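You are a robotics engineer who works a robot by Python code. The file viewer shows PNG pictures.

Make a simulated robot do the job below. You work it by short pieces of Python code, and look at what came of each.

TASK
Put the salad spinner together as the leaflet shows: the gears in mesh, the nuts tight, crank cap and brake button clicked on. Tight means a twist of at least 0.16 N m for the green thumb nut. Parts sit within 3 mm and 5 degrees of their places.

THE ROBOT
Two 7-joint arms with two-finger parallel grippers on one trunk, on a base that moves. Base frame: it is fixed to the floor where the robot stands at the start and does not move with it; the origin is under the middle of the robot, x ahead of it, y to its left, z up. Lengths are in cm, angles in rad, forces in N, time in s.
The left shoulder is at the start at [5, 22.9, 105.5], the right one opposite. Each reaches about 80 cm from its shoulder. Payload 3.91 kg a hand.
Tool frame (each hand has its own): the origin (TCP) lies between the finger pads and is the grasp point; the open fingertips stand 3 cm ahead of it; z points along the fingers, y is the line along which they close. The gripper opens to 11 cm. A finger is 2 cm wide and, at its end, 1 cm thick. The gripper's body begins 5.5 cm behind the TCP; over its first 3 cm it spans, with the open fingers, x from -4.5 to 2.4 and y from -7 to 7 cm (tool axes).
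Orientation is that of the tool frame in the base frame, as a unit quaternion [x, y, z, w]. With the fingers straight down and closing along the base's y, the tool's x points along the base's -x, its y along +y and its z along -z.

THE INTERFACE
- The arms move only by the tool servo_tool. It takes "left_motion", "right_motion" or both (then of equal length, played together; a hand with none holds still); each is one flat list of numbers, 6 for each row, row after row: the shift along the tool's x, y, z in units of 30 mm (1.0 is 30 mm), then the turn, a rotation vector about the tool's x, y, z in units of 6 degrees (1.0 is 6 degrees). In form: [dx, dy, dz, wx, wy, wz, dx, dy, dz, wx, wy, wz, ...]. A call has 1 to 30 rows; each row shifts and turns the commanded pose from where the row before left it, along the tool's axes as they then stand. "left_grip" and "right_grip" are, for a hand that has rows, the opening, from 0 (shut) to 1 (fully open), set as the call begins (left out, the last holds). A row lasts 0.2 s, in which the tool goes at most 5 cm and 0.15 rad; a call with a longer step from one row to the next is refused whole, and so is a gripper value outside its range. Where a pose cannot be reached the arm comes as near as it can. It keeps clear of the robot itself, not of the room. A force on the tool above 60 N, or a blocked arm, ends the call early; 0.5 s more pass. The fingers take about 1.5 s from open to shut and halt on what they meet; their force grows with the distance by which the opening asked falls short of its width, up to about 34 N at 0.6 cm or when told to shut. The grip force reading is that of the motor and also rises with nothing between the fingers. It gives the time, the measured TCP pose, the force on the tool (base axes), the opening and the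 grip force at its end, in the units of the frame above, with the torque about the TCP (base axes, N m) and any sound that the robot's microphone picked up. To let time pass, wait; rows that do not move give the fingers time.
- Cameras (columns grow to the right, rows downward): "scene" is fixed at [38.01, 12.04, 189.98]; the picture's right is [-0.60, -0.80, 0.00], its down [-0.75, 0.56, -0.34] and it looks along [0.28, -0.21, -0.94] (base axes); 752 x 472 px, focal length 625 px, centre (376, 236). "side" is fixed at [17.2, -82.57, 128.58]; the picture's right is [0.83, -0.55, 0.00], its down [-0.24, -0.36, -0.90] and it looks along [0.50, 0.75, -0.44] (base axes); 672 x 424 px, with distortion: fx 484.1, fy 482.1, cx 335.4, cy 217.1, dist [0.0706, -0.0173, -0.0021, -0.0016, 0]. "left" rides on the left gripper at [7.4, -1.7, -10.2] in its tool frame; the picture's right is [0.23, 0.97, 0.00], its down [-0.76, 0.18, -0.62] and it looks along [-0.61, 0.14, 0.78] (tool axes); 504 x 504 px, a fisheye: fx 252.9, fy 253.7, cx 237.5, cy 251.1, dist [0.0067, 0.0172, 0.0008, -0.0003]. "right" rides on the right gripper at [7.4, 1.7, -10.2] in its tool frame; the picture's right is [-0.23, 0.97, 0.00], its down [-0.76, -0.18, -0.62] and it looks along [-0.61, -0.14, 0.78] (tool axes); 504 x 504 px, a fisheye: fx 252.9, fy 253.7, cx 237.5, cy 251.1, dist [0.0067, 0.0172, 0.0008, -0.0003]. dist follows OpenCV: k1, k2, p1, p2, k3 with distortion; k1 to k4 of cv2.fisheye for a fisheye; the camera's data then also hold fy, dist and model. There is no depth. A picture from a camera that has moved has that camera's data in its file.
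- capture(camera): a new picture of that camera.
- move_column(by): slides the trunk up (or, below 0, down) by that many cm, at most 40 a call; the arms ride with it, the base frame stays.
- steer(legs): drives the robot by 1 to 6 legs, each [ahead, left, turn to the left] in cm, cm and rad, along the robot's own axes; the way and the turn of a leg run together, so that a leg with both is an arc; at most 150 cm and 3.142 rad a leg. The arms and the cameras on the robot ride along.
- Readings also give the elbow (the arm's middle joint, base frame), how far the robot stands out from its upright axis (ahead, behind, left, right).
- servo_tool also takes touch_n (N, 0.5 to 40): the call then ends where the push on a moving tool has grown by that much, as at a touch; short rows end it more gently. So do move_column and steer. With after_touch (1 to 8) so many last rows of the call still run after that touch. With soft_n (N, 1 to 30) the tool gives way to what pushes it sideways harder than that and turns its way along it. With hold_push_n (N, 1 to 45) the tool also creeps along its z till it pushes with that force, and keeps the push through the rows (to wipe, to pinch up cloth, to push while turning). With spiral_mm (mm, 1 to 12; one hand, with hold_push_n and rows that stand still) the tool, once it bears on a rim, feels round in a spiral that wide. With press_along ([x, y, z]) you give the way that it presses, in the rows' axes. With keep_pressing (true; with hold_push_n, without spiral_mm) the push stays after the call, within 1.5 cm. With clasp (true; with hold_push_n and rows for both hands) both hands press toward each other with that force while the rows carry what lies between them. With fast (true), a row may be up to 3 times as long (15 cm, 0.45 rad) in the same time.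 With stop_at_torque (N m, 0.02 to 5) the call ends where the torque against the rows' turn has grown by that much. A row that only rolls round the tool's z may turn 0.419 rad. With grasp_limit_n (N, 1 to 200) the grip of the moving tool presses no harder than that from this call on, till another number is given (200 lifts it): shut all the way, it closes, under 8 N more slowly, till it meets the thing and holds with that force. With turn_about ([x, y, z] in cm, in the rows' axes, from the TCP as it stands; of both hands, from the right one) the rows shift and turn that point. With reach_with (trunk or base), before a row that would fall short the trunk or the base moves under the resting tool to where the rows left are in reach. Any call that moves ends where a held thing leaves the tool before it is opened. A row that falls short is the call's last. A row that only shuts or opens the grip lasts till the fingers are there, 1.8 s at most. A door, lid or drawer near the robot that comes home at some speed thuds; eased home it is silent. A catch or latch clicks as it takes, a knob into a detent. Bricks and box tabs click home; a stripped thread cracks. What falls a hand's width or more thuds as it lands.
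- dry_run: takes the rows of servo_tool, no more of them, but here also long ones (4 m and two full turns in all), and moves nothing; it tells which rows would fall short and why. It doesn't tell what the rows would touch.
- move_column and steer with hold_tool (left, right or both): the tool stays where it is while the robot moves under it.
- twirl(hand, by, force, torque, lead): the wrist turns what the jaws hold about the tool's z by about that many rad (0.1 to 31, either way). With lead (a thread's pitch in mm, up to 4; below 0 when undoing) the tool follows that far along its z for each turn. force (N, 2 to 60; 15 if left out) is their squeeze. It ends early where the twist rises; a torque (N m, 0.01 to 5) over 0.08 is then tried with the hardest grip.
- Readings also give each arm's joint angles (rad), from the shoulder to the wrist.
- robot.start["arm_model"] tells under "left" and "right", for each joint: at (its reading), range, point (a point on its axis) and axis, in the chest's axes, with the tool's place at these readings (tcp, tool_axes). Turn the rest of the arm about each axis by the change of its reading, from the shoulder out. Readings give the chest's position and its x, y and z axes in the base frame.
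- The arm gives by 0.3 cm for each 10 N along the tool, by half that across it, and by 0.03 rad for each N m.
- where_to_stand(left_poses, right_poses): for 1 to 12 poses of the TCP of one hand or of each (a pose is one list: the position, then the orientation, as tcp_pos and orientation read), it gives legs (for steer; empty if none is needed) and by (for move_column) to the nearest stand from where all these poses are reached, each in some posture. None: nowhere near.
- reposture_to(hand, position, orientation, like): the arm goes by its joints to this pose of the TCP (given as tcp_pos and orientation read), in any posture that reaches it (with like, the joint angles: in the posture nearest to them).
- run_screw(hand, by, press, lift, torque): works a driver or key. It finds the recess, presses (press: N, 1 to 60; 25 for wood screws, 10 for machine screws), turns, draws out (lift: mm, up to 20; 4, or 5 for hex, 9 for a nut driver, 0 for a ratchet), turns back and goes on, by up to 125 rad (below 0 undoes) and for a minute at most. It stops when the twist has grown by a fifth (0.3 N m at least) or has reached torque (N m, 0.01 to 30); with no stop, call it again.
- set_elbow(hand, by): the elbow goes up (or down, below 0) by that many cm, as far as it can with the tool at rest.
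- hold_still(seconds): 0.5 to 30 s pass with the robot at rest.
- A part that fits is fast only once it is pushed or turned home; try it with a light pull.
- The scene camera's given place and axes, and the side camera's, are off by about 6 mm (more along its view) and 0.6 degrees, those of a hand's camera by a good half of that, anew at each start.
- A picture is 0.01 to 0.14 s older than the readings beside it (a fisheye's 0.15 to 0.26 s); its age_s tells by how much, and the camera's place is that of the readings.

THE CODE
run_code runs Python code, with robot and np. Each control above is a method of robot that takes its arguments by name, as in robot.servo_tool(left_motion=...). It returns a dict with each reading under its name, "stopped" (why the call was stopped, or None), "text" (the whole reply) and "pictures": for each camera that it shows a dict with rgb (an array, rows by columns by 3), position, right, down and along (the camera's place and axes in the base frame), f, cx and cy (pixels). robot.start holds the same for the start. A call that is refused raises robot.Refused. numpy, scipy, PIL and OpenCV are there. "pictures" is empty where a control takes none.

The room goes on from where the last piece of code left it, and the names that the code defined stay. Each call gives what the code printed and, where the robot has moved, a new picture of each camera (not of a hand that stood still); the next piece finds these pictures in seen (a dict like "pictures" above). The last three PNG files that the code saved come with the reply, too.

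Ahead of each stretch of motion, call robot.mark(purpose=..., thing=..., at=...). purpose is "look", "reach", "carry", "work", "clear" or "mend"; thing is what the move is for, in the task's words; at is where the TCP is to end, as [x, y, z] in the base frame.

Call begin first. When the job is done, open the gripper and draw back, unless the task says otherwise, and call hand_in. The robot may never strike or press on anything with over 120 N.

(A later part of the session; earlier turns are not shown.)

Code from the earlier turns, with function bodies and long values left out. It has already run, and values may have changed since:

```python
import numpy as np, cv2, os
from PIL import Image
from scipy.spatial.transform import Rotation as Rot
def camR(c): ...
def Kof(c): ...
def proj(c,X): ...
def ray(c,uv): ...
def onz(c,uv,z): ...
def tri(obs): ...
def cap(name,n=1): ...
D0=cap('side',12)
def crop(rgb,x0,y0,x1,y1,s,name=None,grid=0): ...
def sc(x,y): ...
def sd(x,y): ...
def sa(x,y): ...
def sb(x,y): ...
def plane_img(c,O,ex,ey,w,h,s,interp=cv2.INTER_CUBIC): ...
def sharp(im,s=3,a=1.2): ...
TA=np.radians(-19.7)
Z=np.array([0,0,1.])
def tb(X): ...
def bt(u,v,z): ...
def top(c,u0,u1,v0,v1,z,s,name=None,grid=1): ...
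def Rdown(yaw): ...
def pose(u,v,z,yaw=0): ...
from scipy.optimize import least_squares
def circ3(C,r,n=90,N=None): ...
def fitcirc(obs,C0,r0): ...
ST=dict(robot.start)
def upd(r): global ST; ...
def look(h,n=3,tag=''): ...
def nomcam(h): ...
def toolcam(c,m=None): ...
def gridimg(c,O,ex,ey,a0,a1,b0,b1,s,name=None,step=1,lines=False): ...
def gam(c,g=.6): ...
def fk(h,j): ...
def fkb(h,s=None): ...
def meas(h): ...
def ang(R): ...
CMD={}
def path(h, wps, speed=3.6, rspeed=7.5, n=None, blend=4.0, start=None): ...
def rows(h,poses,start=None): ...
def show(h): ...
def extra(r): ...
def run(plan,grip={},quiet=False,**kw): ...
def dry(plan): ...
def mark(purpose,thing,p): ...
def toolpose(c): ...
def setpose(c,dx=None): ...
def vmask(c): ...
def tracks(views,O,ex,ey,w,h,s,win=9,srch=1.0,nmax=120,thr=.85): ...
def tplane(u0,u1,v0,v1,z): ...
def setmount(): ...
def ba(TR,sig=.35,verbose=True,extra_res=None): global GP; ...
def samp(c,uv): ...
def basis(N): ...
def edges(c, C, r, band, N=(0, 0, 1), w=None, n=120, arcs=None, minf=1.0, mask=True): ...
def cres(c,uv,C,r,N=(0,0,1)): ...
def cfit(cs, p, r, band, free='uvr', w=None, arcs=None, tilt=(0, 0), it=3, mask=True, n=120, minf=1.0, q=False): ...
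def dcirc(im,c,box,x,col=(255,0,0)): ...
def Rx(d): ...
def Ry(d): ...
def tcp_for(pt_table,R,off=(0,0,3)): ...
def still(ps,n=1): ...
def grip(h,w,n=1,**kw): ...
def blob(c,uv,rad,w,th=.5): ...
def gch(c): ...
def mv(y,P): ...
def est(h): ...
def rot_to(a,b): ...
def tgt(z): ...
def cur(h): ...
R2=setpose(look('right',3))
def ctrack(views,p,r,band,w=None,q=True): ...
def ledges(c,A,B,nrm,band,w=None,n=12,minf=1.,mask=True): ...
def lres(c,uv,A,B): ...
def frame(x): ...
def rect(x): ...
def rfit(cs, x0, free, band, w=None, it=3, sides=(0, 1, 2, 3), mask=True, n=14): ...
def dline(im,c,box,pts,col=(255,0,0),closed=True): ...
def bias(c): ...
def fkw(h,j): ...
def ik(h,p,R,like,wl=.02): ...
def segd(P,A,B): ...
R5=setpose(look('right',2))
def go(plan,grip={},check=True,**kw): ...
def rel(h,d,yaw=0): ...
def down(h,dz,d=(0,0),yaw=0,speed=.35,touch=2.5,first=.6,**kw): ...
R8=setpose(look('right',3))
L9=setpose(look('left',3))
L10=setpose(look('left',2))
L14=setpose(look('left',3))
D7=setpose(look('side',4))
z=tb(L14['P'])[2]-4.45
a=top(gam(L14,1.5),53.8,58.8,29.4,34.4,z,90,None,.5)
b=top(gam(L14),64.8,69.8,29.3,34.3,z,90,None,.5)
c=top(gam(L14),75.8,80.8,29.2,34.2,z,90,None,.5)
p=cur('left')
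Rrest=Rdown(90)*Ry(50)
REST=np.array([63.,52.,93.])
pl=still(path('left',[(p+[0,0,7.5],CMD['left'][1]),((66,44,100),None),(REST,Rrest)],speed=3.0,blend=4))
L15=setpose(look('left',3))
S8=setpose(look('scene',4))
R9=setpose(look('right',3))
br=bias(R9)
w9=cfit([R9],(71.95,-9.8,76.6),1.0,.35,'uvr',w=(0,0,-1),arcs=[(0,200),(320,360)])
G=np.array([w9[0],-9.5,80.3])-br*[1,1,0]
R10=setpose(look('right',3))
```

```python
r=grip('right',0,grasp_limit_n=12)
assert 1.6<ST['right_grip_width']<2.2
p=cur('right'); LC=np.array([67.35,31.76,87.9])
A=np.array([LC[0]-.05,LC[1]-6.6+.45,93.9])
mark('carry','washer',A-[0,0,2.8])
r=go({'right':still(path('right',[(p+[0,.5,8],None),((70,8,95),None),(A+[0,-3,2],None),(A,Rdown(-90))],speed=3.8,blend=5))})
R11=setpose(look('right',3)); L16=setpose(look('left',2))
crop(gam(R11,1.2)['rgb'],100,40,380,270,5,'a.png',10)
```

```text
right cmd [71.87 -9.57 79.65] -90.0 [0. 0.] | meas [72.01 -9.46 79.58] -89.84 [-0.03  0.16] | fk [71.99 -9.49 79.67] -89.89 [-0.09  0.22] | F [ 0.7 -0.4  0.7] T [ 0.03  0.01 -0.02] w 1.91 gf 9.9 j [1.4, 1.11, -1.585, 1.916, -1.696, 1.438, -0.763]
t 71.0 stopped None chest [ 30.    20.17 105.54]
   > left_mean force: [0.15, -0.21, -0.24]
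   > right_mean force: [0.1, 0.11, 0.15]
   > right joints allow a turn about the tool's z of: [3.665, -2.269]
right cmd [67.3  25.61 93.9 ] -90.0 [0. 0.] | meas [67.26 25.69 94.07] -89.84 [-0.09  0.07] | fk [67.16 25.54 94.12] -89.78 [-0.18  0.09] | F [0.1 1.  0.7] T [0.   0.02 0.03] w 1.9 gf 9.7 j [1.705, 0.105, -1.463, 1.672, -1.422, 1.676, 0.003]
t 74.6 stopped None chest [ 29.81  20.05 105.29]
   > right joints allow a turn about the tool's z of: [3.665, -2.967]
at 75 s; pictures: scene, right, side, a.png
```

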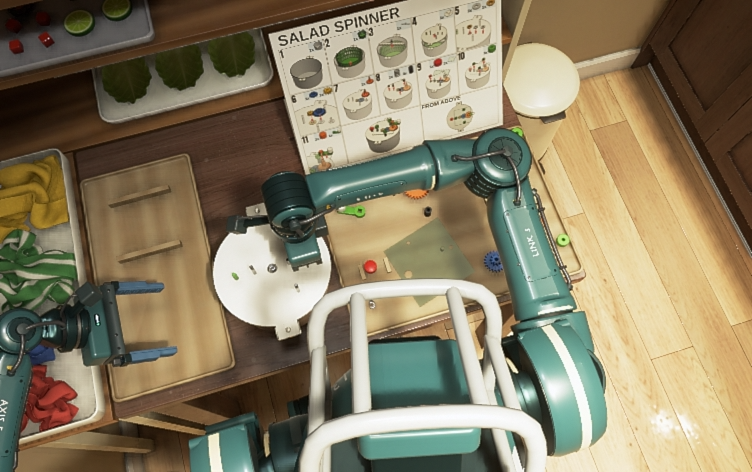

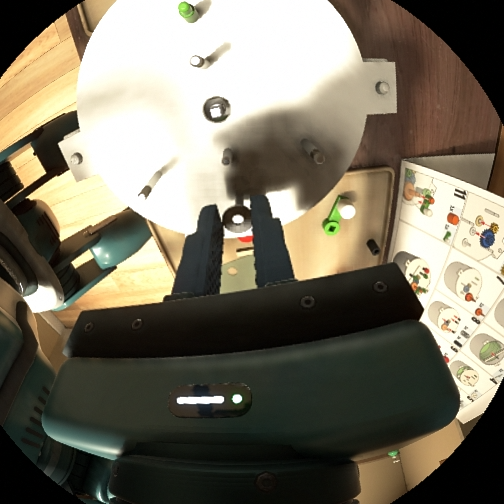

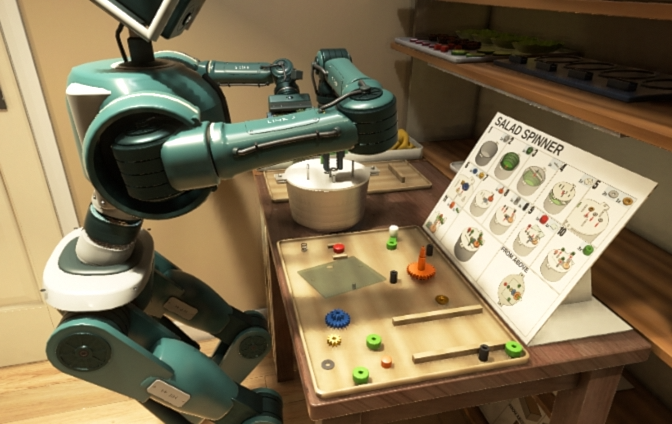

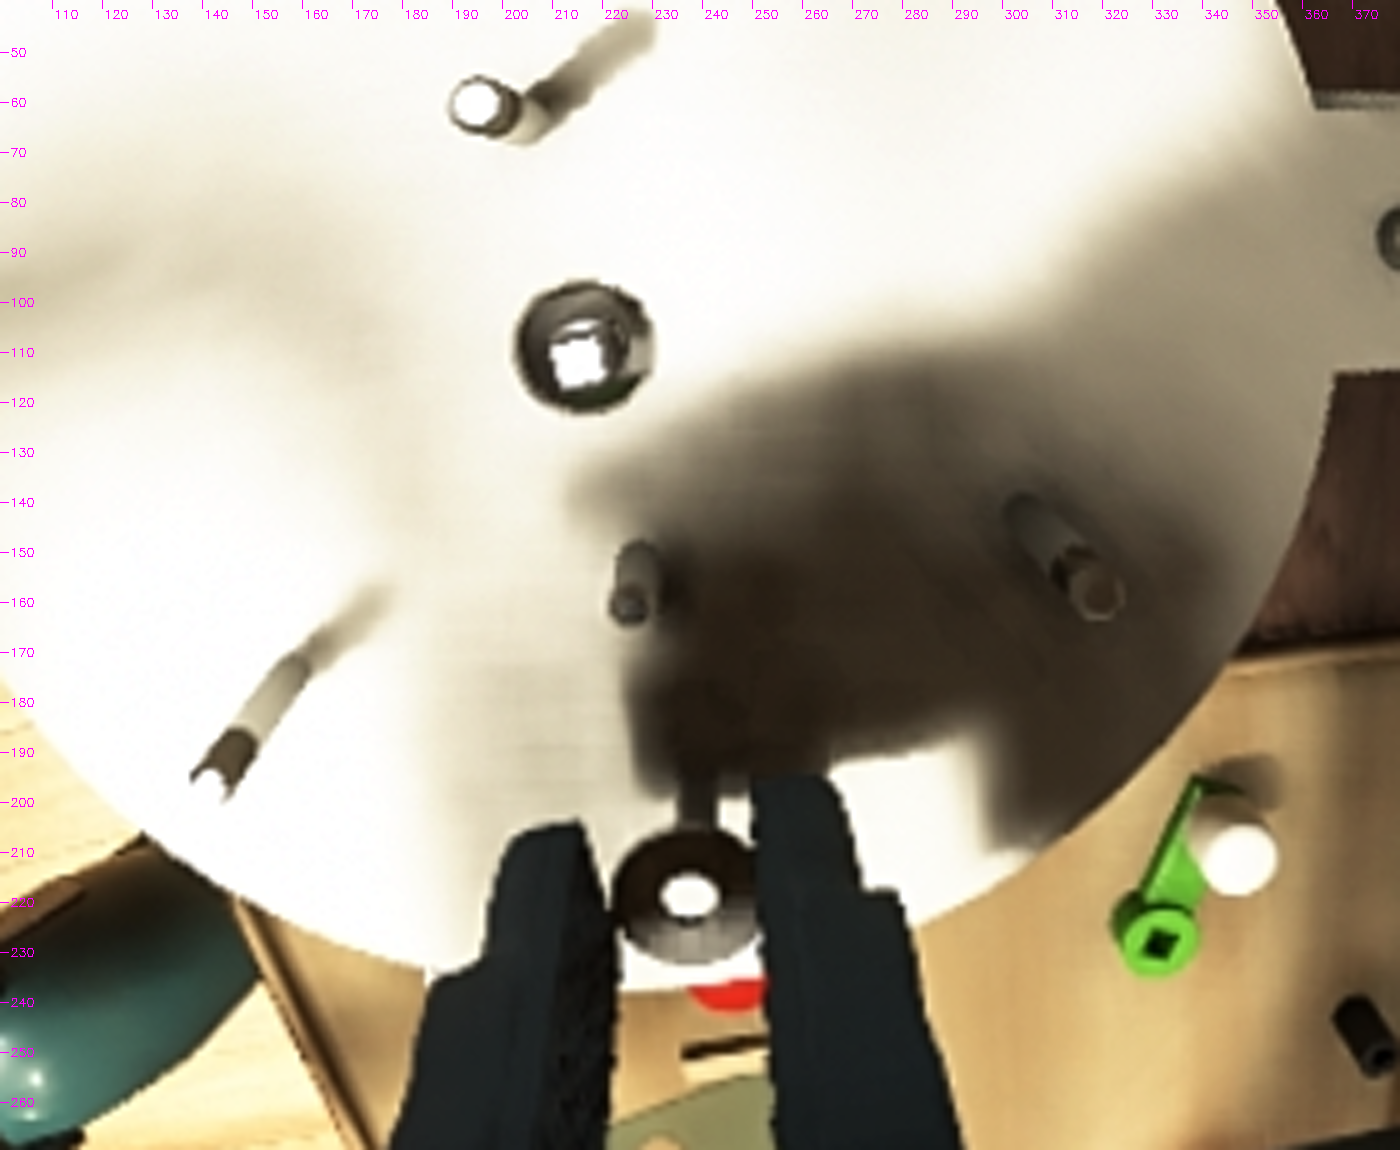

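```python
LR=10.04
def lp(x,a,b,h=0):   # lid point: a to the right, b ahead, h up
    O,R=frame(x); return O+R.apply([b,-a,h])
def lidfit(c,x0,free='uvzy',band=.35,hole=True,it=3,q=False,arcs=[(14,166),(194,346)]):
    x=np.array(x0,float); ii=[k for k,ch in enumerate('uvzytt') if ch in free]
    segs=lambda x:[(lp(x,s*1.82,t*10.2),lp(x,s*1.82,t*12.0),lp(x,s,0)-lp(x,0,0)) for s in(-1,1) for t in(-1,1)]
    for k in range(it):
        bd=band*(1 if k<it-1 else .5); N=bt(x[4],x[5],1)
        E=edges(c,bt(*x[:3]),LR,bd,N,None,180,[(lo+x[3],hi+x[3]) for lo,hi in arcs],minf=4)
        H=edges(c,bt(*x[:3]),.81,min(bd,.25),N,(1,1,1),36,minf=8) if hole else []
        SE=[ledges(c,A_,B_,n_,bd,None,8,4) for A_,B_,n_ in segs(x)]
        def res(y):
            z=x.copy(); z[ii]=y; N=bt(z[4],z[5],1); o=[cres(c,E,bt(*z[:3]),LR,N)]
            if len(H): o.append(cres(c,H,bt(*z[:3]),.81,N))
            o+=[lres(c,e,A_,B_) for e,(A_,B_,_) in zip(SE,segs(z)) if len(e)]
            return np.concatenate(o)
        s=least_squares(res,x[ii],loss='cauchy',f_scale=.3); x[ii]=s.x
    if not q: print('lid',c['hand'],x[:3].round(3),'yaw',x[3].round(2),'tilt',np.degrees(x[4:6]).round(2),'med',np.median(abs(s.fun)).round(2),len(E),len(H),[len(e) for e in SE])
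    c['lid']=x; return x
def tolid(x,X):
    O,R=frame(x); p=R.inv().apply(X-O); return np.array([-p[1],p[0],p[2]])
def lidcam(c):  # the camera in the lid's frame, as a stand-in whose 'table' axes are the lid's
    O,R=frame(c['lid']); Q=Rot.from_euler('z',TA)*R.inv(); d=dict(c); d['position']=Q.apply(c['position']-O); d['right'],d['down'],d['along']=Q.apply(camR(c)); return d
lidfit(L9,[87.1,53.8,78.7,-.6,0,0],'uvzytt'); lidfit(L10,[87.1,53.8,78.7,-.6,0,0],'uvzytt'); lidfit(L16,[67.35,31.76,87.9,-.5,0,0],'uvzytt',hole=False); lidfit(S8,[67.35,31.76,87.9,-.5,0,0],'uvy')
lidfit(R11,[67.35,31.76,87.9,-.5,0,0],'uvzytt'); LX=lidfit(R11,[67.35,31.76,87.9,-.5,0,0],'uvzy')
PIN={'blue':(3.0,0,2.0),'orange':(6.6,0,1.8),'postL':(-3.0,0,3.9),'postF':(3.3,5.2,3.9),'postN':(3.3,-5.2,3.9),'green':(-6.2,0,2.6),'shaft':(0,0,1.6)}
def pinsheet(views,names,name,half=1.0,s=80,g=.7):
    rowsI=[]
    for c in views:
        d=lidcam(gam(c,g)); row=[]
        for nm in names:
            a,b,h=PIN[nm]; P=bt(b,-a,0); w=P-d['position']; w[2]=0; w/=np.linalg.norm(w); e=np.cross(w,Z)
            im=top(d,b-half,b+half,-a-half,-a+half,h,s,None,0); k=int(half*s); cv2.drawMarker(im,(k,k),(255,0,0),0,10,1)
            im2=top(d,b-half,b+half,-a-half,-a+half,0,s,None,0); cv2.drawMarker(im2,(k,k),(0,0,255),0,10,1); cv2.circle(im2,(k,k),int(.25*s),(0,0,255),1)
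            row.append(np.vstack([im,im2]))
        rowsI.append(np.hstack(row))
    Image.fromarray(np.vstack(rowsI)).save(name)
pinsheet([L9,L10,R11,L15 if 'lid' in L15 else L16],list(PIN),'a.png',half=.9,s=100)
for c in(L9,L10,R11,L16): print(tolid(c['lid'],c['position']).round(2))
```

```text
lid left [87.113 53.799 78.599] yaw -0.57 tilt [-0.06 -0.73] med 0.13 124 36 [8, 8, 8, 0]
lid left [87.15  53.882 78.45 ] yaw -0.57 tilt [-0.27 -0.77] med 0.17 108 36 [8, 4, 8, 0]
lid left [67.302 31.507 87.801] yaw -0.67 tilt [ 0.04 -0.11] med 0.08 152 0 [8, 8, 8, 7]
lid scene [67.311 31.664 87.9  ] yaw -1.24 tilt [0. 0.] med 0.14 152 36 [8, 8, 8, 8]
lid right [67.376 31.698 87.753] yaw -0.58 tilt [0.73 0.16] med 0.19 82 36 [8, 8, 8, 8]
lid right [67.305 31.689 87.761] yaw -0.43 tilt [0. 0.] med 0.32 81 36 [8, 8, 8, 8]
[ 6.19 -2.21 19.04]
[ 5.96 -1.98 14.8 ]
[-1.55  1.76 16.74]
[-23.2   -3.02  17.01]
at 75 s; pictures: a.png
```

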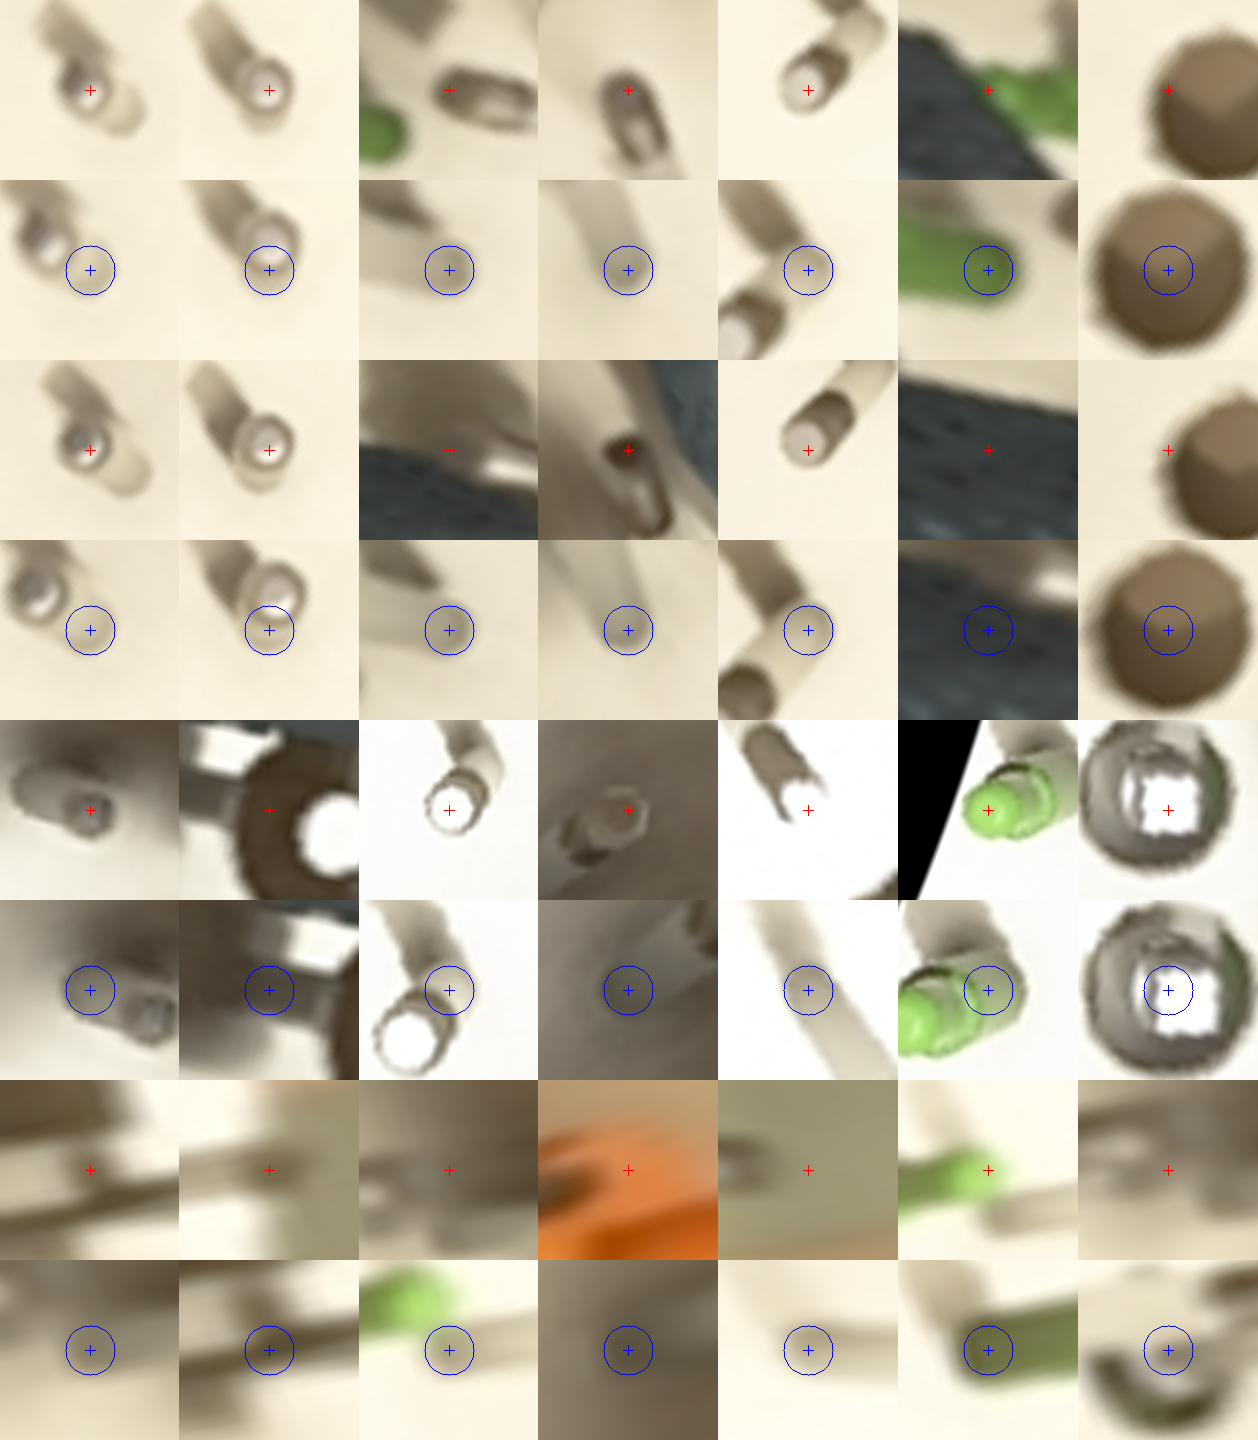

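```python
def inhand(c,xy,zt,r,band,w=None,arcs=None,free='uvr'):
    P=tb(c['P']+c['R'].apply([xy[0],xy[1],zt])); n=-tb(c['R'].apply([0,0,1]))
    x=cfit([c],P,r,band,free,w=w,arcs=arcs,tilt=n[:2]/n[2],mask=False,q=True,n=72); t=c['R'].inv().apply(bt(*x[:3])-c['P']); print('in hand',t.round(3),'r',x[3].round(3)); return t,x
def offset(c,t,pin):
    a,b=PIN[pin][:2] if isinstance(pin,str) else pin
    X=c['P']+c['R'].apply(t); d=tb(lp(c['lid'],a,b)-X); print('offset',d.round(3)); return d
t1,x1=inhand(R11,(-.45,0),3.0,.35,.2,(-1,-1,-1)); t2,x2=inhand(R11,(-.45,0),3.0,.98,.25,(1,1,1),arcs=[(60,130),(235,305)])
d=offset(R11,t1,'orange')
r=down('right',-d[2]+.3,d[:2],speed=.4,touch=2.5,first=.6)
R12=setpose(look('right',3)); lidfit(R12,LX); print(tb(R12['P']))
crop(gam(R12,.8)['rgb'],170,150,300,260,9,'a.png',10)
```

```text
in hand [-0.419 -0.015  3.   ] r 0.326
in hand [-0.466 -0.032  3.   ] r 0.993
offset [ 0.053 -0.196 -3.284]
right cmd [67.35 25.41 91.13] -90.0 [0. 0.] | meas [67.28 25.27 91.07] -89.84 [-0.09  0.07] | fk [67.2  25.36 91.12] -89.87 [-0.14  0.23] | F [-0.1 -0.7  0.6] T [-0.02 -0.02 -0.03] w 1.9 gf 10.2 j [1.656, 0.117, -1.506, 1.698, -1.475, 1.63, 0.009]
t 77.4
   > right joints allow a turn about the tool's z of: [2.967, -2.967]
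   > stopped in row 12 (right hand): the force on the tool changed by as much as was asked; the commanded pose now lies on the row's line, as far along as the tool got
lid right [67.25  31.52  87.851] yaw -0.49 tilt [0. 0.] med 0.37 68 36 [8, 8, 8, 8]
[67.20734289 25.37229002 91.0843429 ]
at 77 s; pictures: scene, right, side, a.png
```

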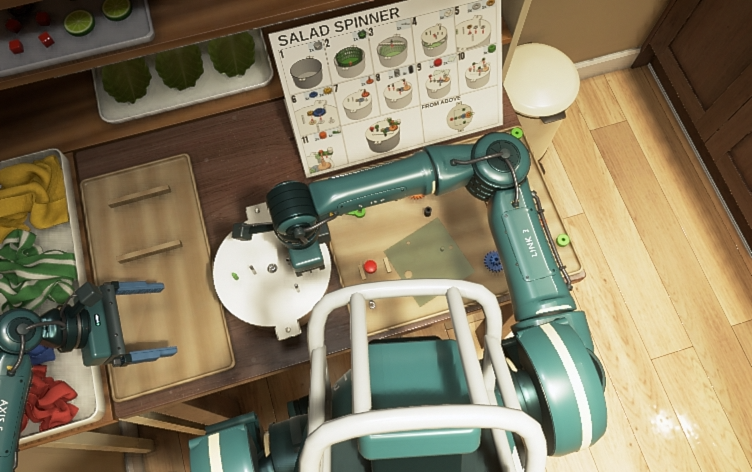

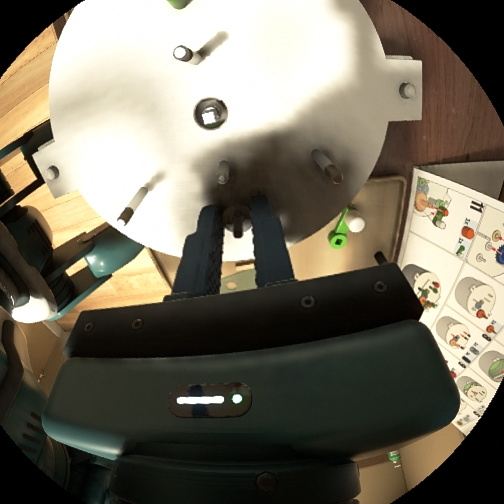

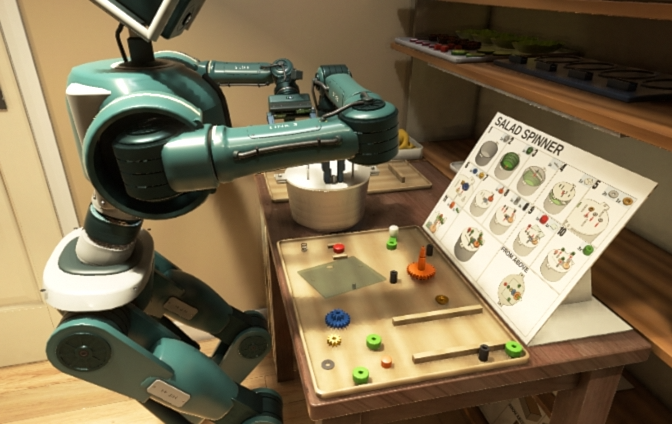

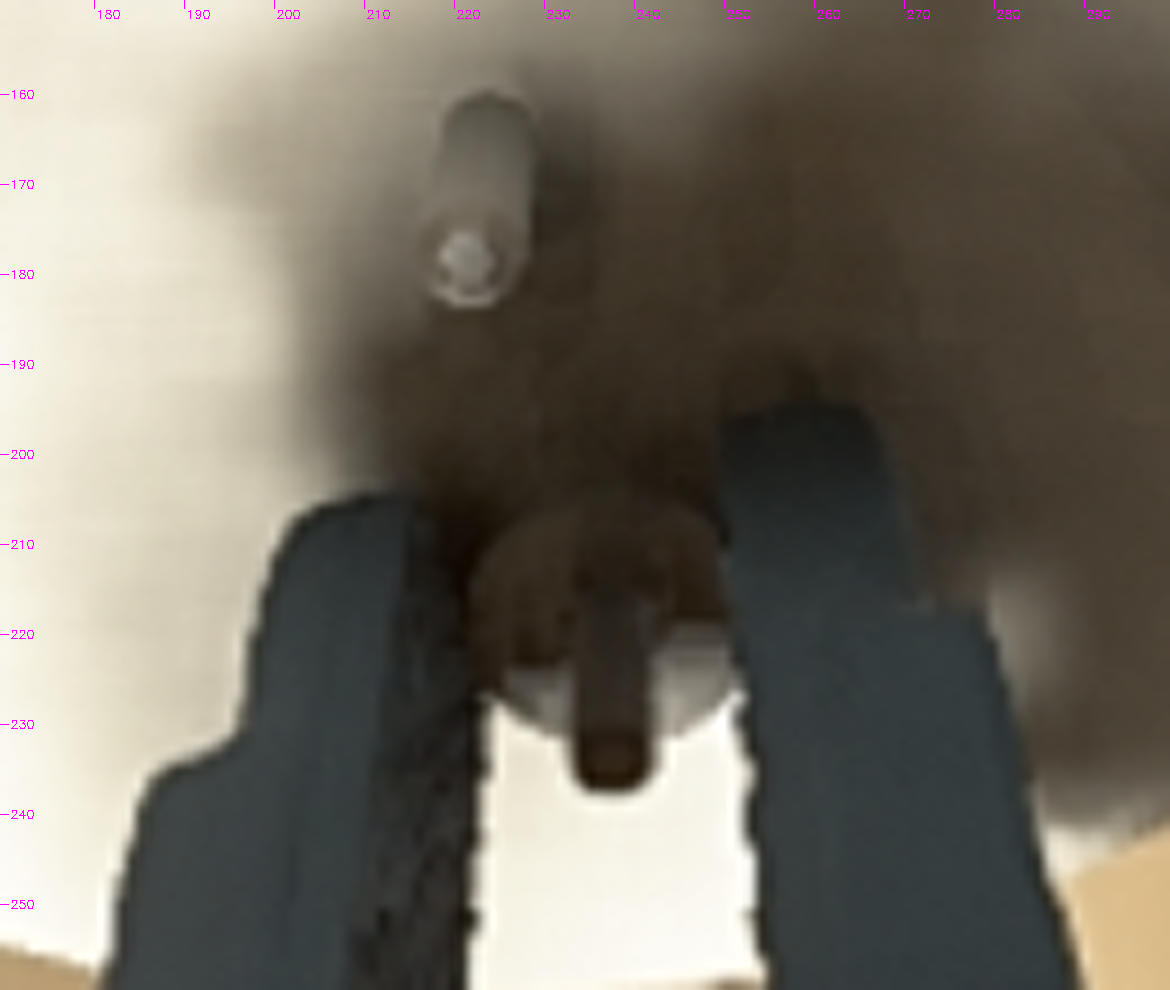

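```python
print('model pin in tool',R12['R'].inv().apply(lp(R12['lid'],6.6,0)-R12['P']).round(3))
t3,x3=inhand(gam(R12,.6),(-.42,0),3.0,.99,.2,None,arcs=[(60,130),(235,262),(285,305)],free='uv')
wa=cfit([R5,R8,R2,D0],(56.3,-17.7,76.6),1.0,.4,'uv')
p=cur('right'); mark('clear','washer',p+[0,0,5])
r=grip('right',2.8,quiet=True)
mark('reach','washer',(wa[0],wa[1],79.6))
r=go({'right':still(path('right',[(p+[0,0,6],CMD['right'][1]),((62,4,95),None),((wa[0],wa[1]+1,88),None),((wa[0],wa[1],81.6),Rdown(-90))],speed=3.8,blend=5))},{'right':3.0})
R13=setpose(look('right',3)); L17=setpose(look('left',2)); S9=setpose(look('scene',3))
top(R13,50,68,-24,-4,76.6,50,'a.png',1); top(S9,54,81,18,45,87.9,30,'b.png',2)
```

```text
model pin in tool [-0.461 -0.01   3.233]
in hand [-0.382  0.074  3.   ] r 0.99
circle [ 56.119 -17.966  76.6  ] r 1.0 tilt [0. 0.] n [120, 62, 120, 120] med 0.56
right cmd [ 56.12 -17.97  81.6 ] -90.0 [0. 0.] | meas [ 55.98 -17.89  81.53] -89.84 [-0.09  0.07] | fk [ 56.04 -18.02  81.52] -89.75 [-0.12  0.07] | F [ 0.3 -0.4 -0.3] T [ 0.   -0.01  0.01] w 3.03 gf 0.0 j [1.314, 1.752, -1.534, 2.372, -1.693, 1.389, -0.948]
t 82.3 stopped None chest [ 29.81  20.04 105.25]
   > right joints allow a turn about the tool's z of: [3.84, -1.92]
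at 82 s; pictures: scene, right, side, a.png, b.png
```

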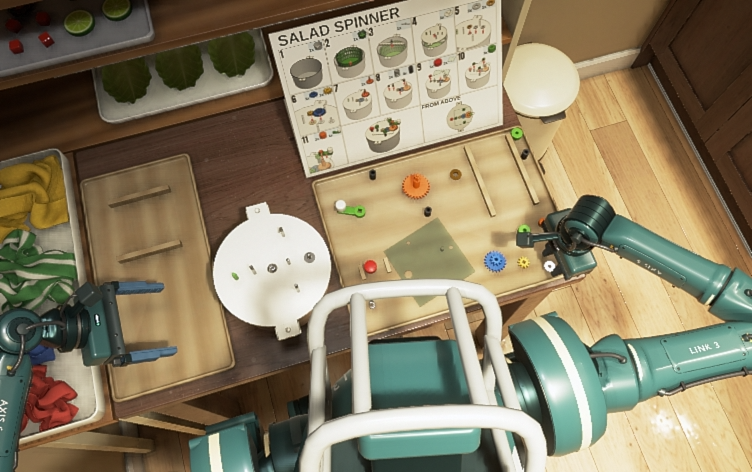

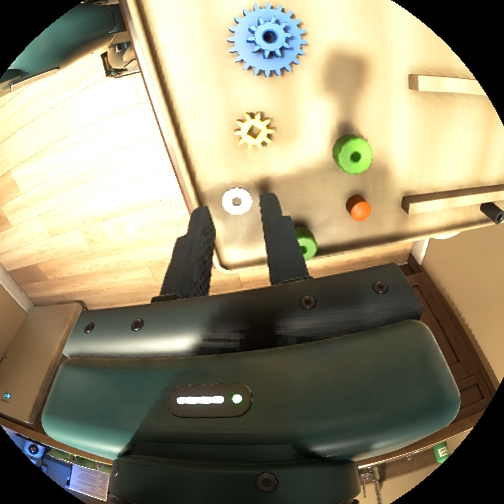

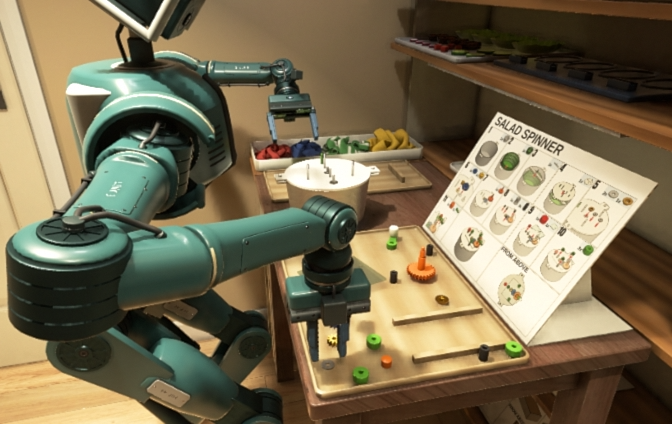

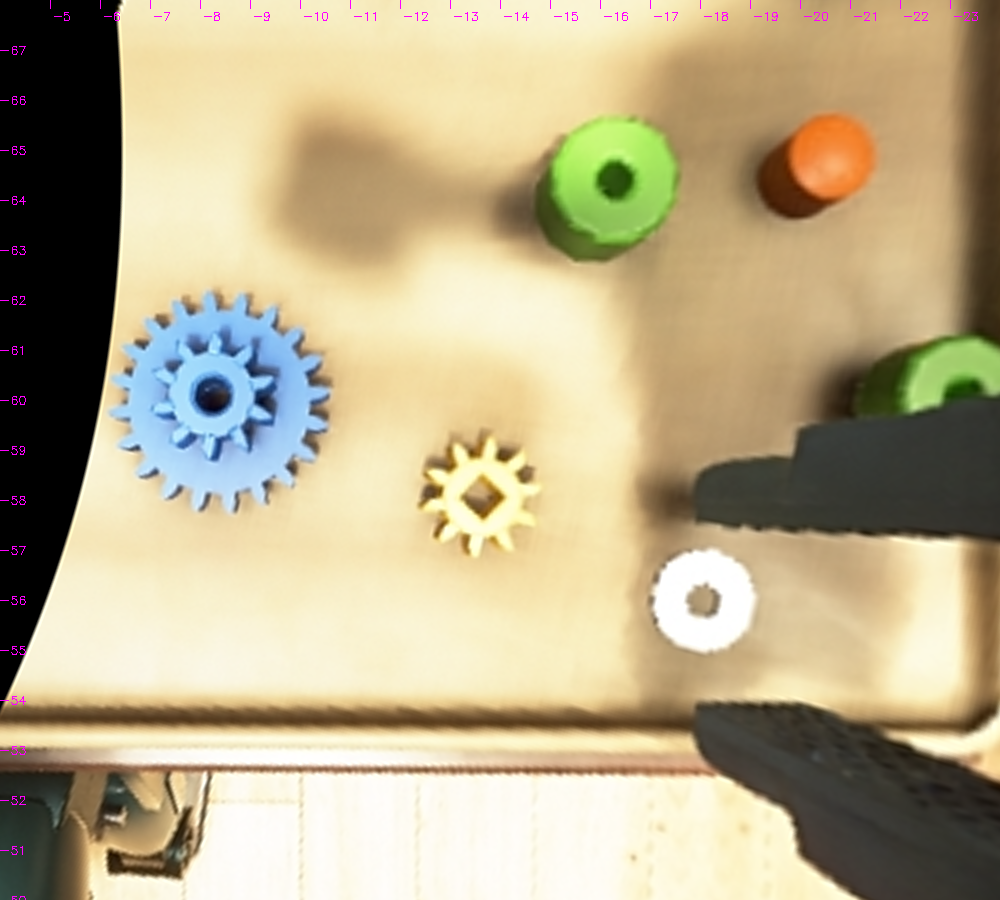

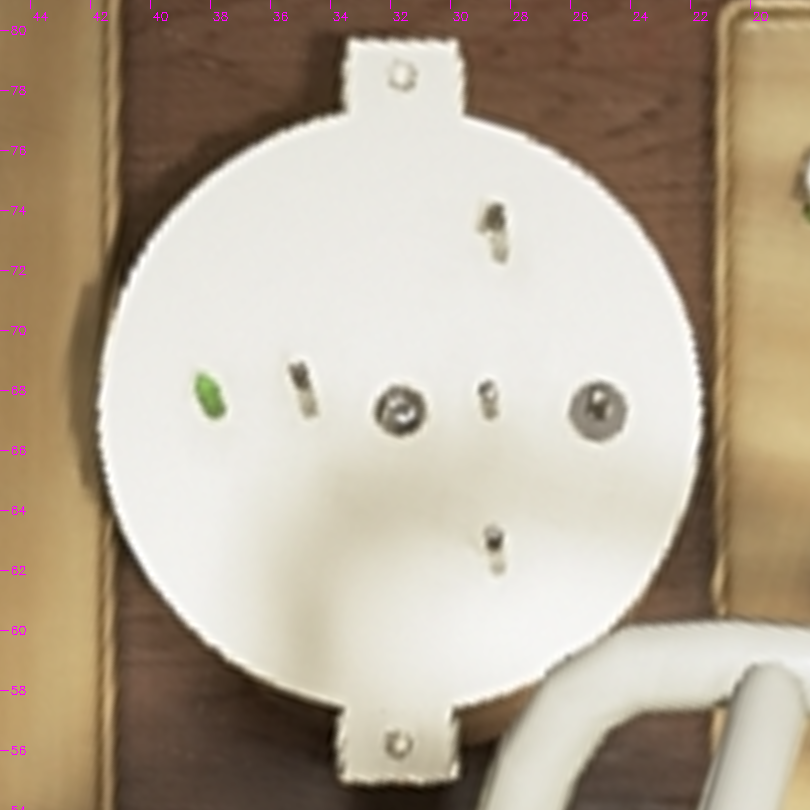

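```python
w13=cfit([R13],(56.0,-18.05,76.6),1.0,.3,'uvr',w=(0,0,-1),mask=False)
d=w13[:2]-tb(R13['P'])[:2]; print(d)
mark('reach','washer',np.r_[cur('right')[:2]+d,79.6])
p,R=rel('right',(d[0],d[1],0)); 
r=go({'right':path('right',[(p-[0,0,.8],None),((p[0],p[1],80.1),None)],speed=.7,blend=.5)},{'right':2.5},check=False,quiet=True)
r=down('right',.9,speed=.14,touch=2)
assert cur('right')[2]<79.85
r=grip('right',0,grasp_limit_n=12)
assert 1.7<ST['right_grip_width']<2.1
p=cur('right'); LC=np.array([67.33,31.66,87.95])
A=np.array([LC[0],LC[1]-3.0-.05,94.1])
mark('carry','washer',A-[0,0,3])
r=go({'right':still(path('right',[(p+[0,.5,8],None),((62,4,95),None),(A+[0,-4,2],None),(A,Rdown(-90))],speed=3.9,blend=5))})
R14=setpose(look('right',3)); lidfit(R14,LX); 
t1,x1=inhand(R14,(0,0),3.0,.35,.2,None); t2,x2=inhand(R14,(0,0),3.0,.98,.25,None,arcs=[(60,130),(235,305)])
d=offset(R14,t1,'blue')
crop(gam(R14,.8)['rgb'],170,130,300,260,8,'a.png',10)
```

```text
circle [ 55.985 -18.081  76.6  ] r 1.015 tilt [0. 0.] n [120] med 0.15
[-0.03334915 -0.16418843]
right cmd [ 56.09 -18.13  79.65] -90.0 [0. 0.] | meas [ 56.12 -18.    79.56] -89.84 [-0.09  0.07] | fk [ 56.04 -18.22  79.67] -89.93 [-0.08  0.05] | F [-0.4  0.3  0.4] T [ 0.02 -0.    0.02] w 2.5 gf 0.0 j [1.274, 1.74, -1.571, 2.354, -1.744, 1.33, -0.942]
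t 85.3
   > right joints allow a turn about the tool's z of: [3.84, -1.92]
   > stopped in row 6 (right hand): the force on the tool changed by as much as was asked; the commanded pose now lies on the row's line, as far along as the tool got
right cmd [ 56.09 -18.13  79.65] -90.0 [0. 0.] | meas [ 56.13 -18.    79.56] -89.84 [-0.09  0.07] | fk [ 56.04 -18.22  79.67] -89.81 [-0.08  0.05] | F [0.4 1.1 0.6] T [ 0.03  0.   -0.01] w 1.93 gf 10.2 j [1.274, 1.74, -1.571, 2.354, -1.744, 1.33, -0.944]
t 86.2 stopped None chest [ 29.8   20.05 105.25]
   > left_mean force: [-0.04, -0.04, -0.03]
   > right_mean force: [-0.02, 0.18, 0.11]
   > right joints allow a turn about the tool's z of: [3.84, -1.92]
right cmd [67.33 28.61 94.1 ] -90.0 [0. 0.] | meas [67.37 28.66 94.07] -89.93 [0. 0.] | fk [67.2  28.45 94.19] -89.86 [-0.14 -0.04] | F [-0.1  0.3 -0.2] T [-0.01  0.01  0.03] w 1.92 gf 9.4 j [1.707, 0.01, -1.463, 1.576, -1.431, 1.679, 0.003]
t 90.7 stopped None chest [ 29.81  20.05 105.29]
   > right joints allow a turn about the tool's z of: [3.665, -2.967]
lid right [67.313 31.568 87.805] yaw -0.46 tilt [0. 0.] med 0.19 109 36 [8, 8, 6, 8]
in hand [ 0.103 -0.019  3.   ] r 0.327
in hand [ 0.06  -0.046  3.   ] r 0.989
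offset [ 0.033 -0.163 -3.334]
at 91 s; pictures: scene, right, side, a.png
```

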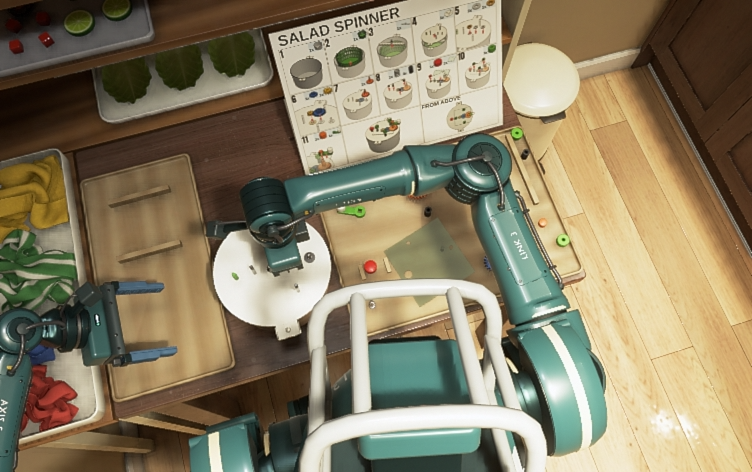

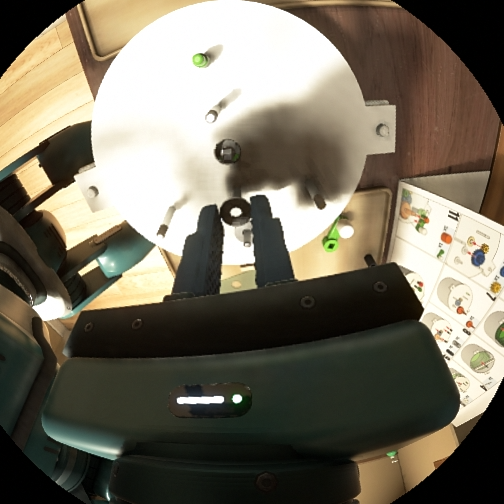

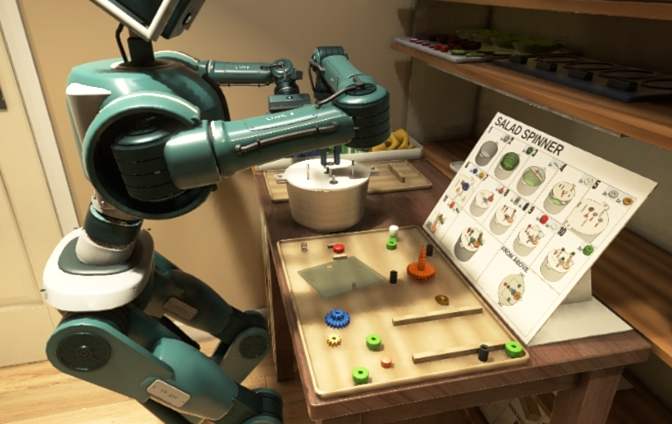

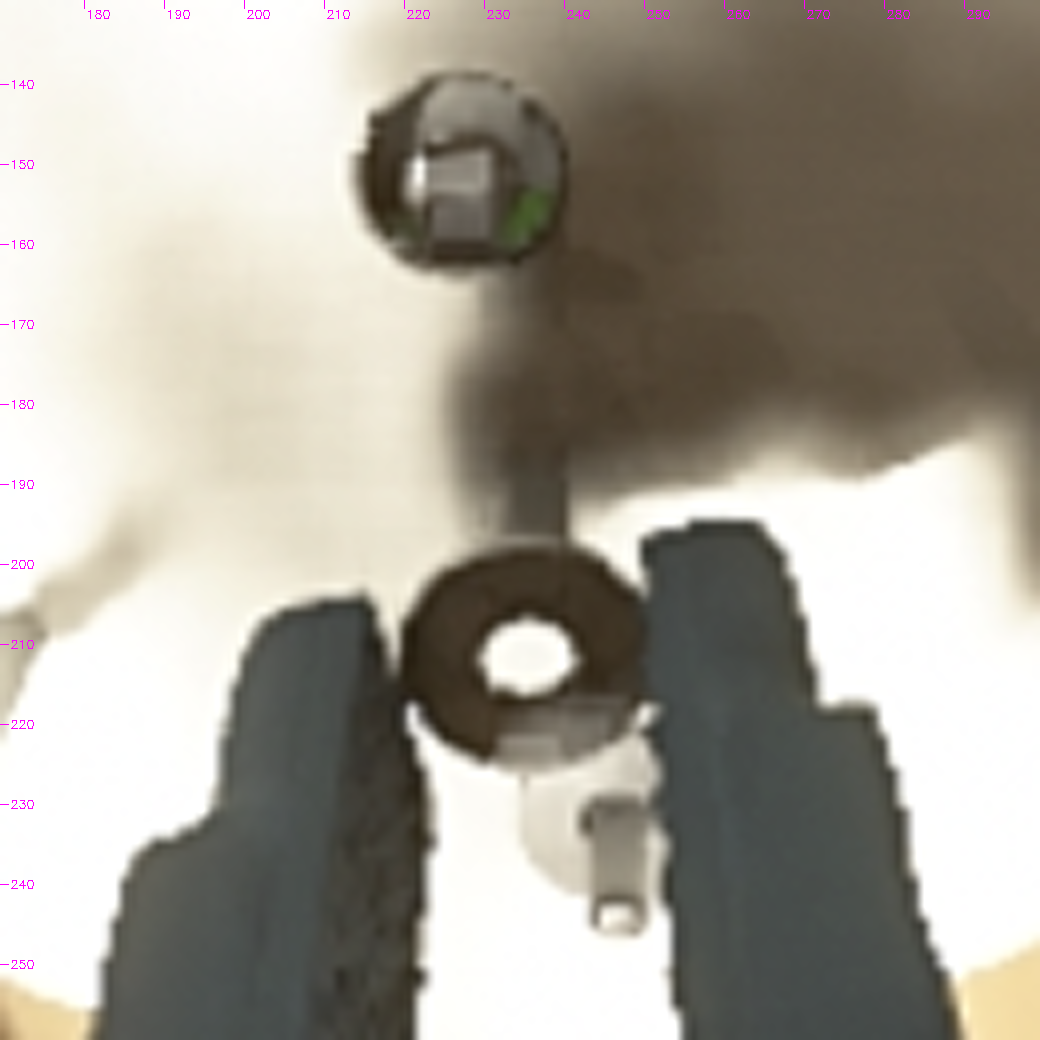

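```python
r=down('right',3.5,(.04,-.10),speed=.4,touch=2.5,first=.6)
R15=setpose(look('right',3)); lidfit(R15,LX); print(tb(R15['P']),'model pin in tool',R15['R'].inv().apply(lp(R15['lid'],3.0,0)-R15['P']).round(3))
t3,x3=inhand(gam(R15,.6),(0.05,0),3.0,.99,.2,None,arcs=[(60,130),(235,262),(285,305)],free='uv')
crop(gam(R15,.6)['rgb'],170,130,300,260,8,'a.png',10)
```

```text
right cmd [67.37 28.51 93.06] -90.0 [0. 0.] | meas [67.31 28.66 92.99] -89.84 [0. 0.] | fk [67.18 28.45 93.07] -89.86 [-0.1   0.15] | F [ 0.2 -0.2 -0.4] T [0.02 0.01 0.01] w 1.92 gf 9.9 j [1.688, 0.014, -1.478, 1.588, -1.45, 1.66, 0.007]
t 92.5
   > right joints allow a turn about the tool's z of: [2.967, -2.967]
   > stopped in row 7 (right hand): the force on the tool changed by as much as was asked; the commanded pose now lies on the row's line, as far along as the tool got
lid right [67.27  31.582 87.825] yaw -0.56 tilt [0. 0.] med 0.2 100 36 [8, 8, 6, 8]
[67.24718747 28.55788615 92.97134194] model pin in tool [ 1.600e-02 -1.000e-03  5.147e+00]
in hand [ 0.028 -0.038  3.   ] r 0.99
at 93 s; pictures: scene, right, side, a.png
```

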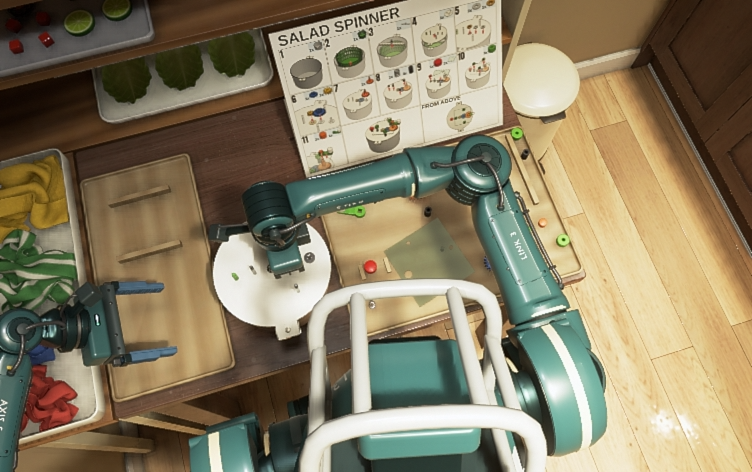

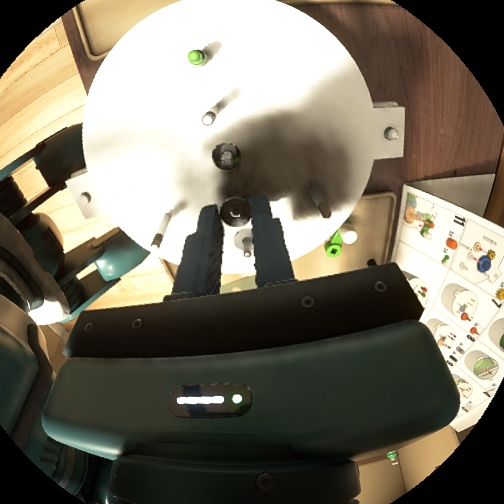

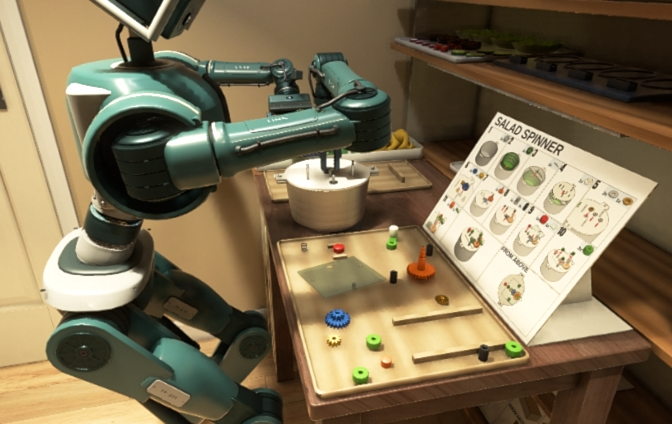

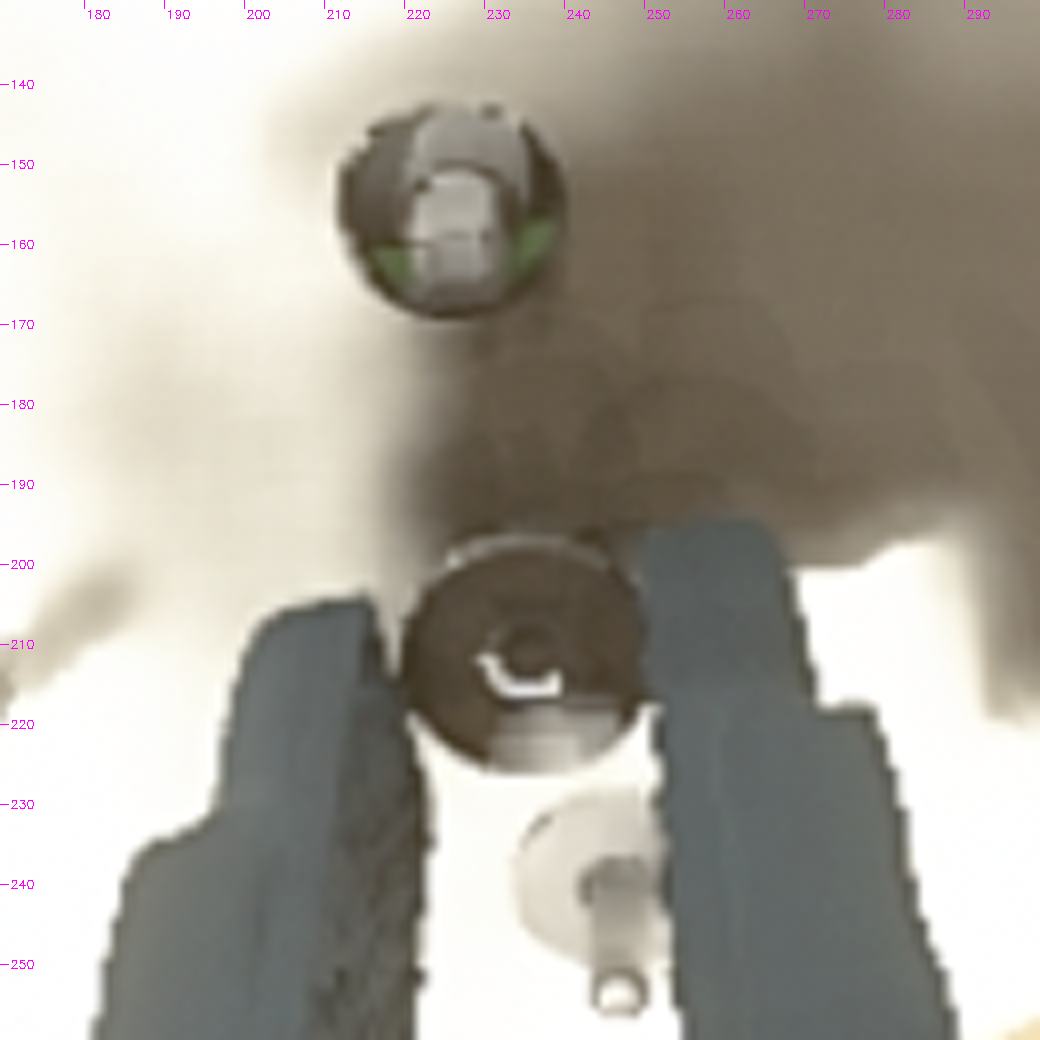

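```python
r=down('right',2.4,(.07,.04),speed=.3,touch=3,first=.03)
R16=setpose(look('right',3)); lidfit(R16,LX); print(tb(R16['P']),'model pin in tool',R16['R'].inv().apply(lp(R16['lid'],3.0,0)-R16['P']).round(3))
t3,x3=inhand(gam(R16,.6),(0.05,0),3.0,.99,.2,None,arcs=[(60,130),(235,262),(285,305)],free='uv')
crop(gam(R16,.6)['rgb'],170,130,300,280,7,'a.png',10)
```

```text
right cmd [67.44 28.55 92.97] -90.0 [0. 0.] | meas [67.46 28.55 92.86] -89.84 [0. 0.] | fk [67.27 28.48 93.02] -89.81 [-0.13  0.06] | F [-0.5 -0.5 -0.6] T [-0.01  0.01  0.01] w 1.92 gf 9.7 j [1.688, 0.012, -1.48, 1.583, -1.45, 1.66, 0.003]
t 93.7
   > right joints allow a turn about the tool's z of: [2.967, -2.967]
   > stopped in row 3 (right hand): the force on the tool changed by as much as was asked; the commanded pose now lies on the row's line, as far along as the tool got
lid right [67.326 31.604 87.761] yaw -0.46 tilt [0. 0.] med 0.21 102 36 [8, 8, 6, 8]
[67.35628055 28.60818618 92.89675406] model pin in tool [-0.007 -0.049  5.136]
in hand [ 0.026 -0.034  3.   ] r 0.99
at 94 s; pictures: scene, side, a.png
```

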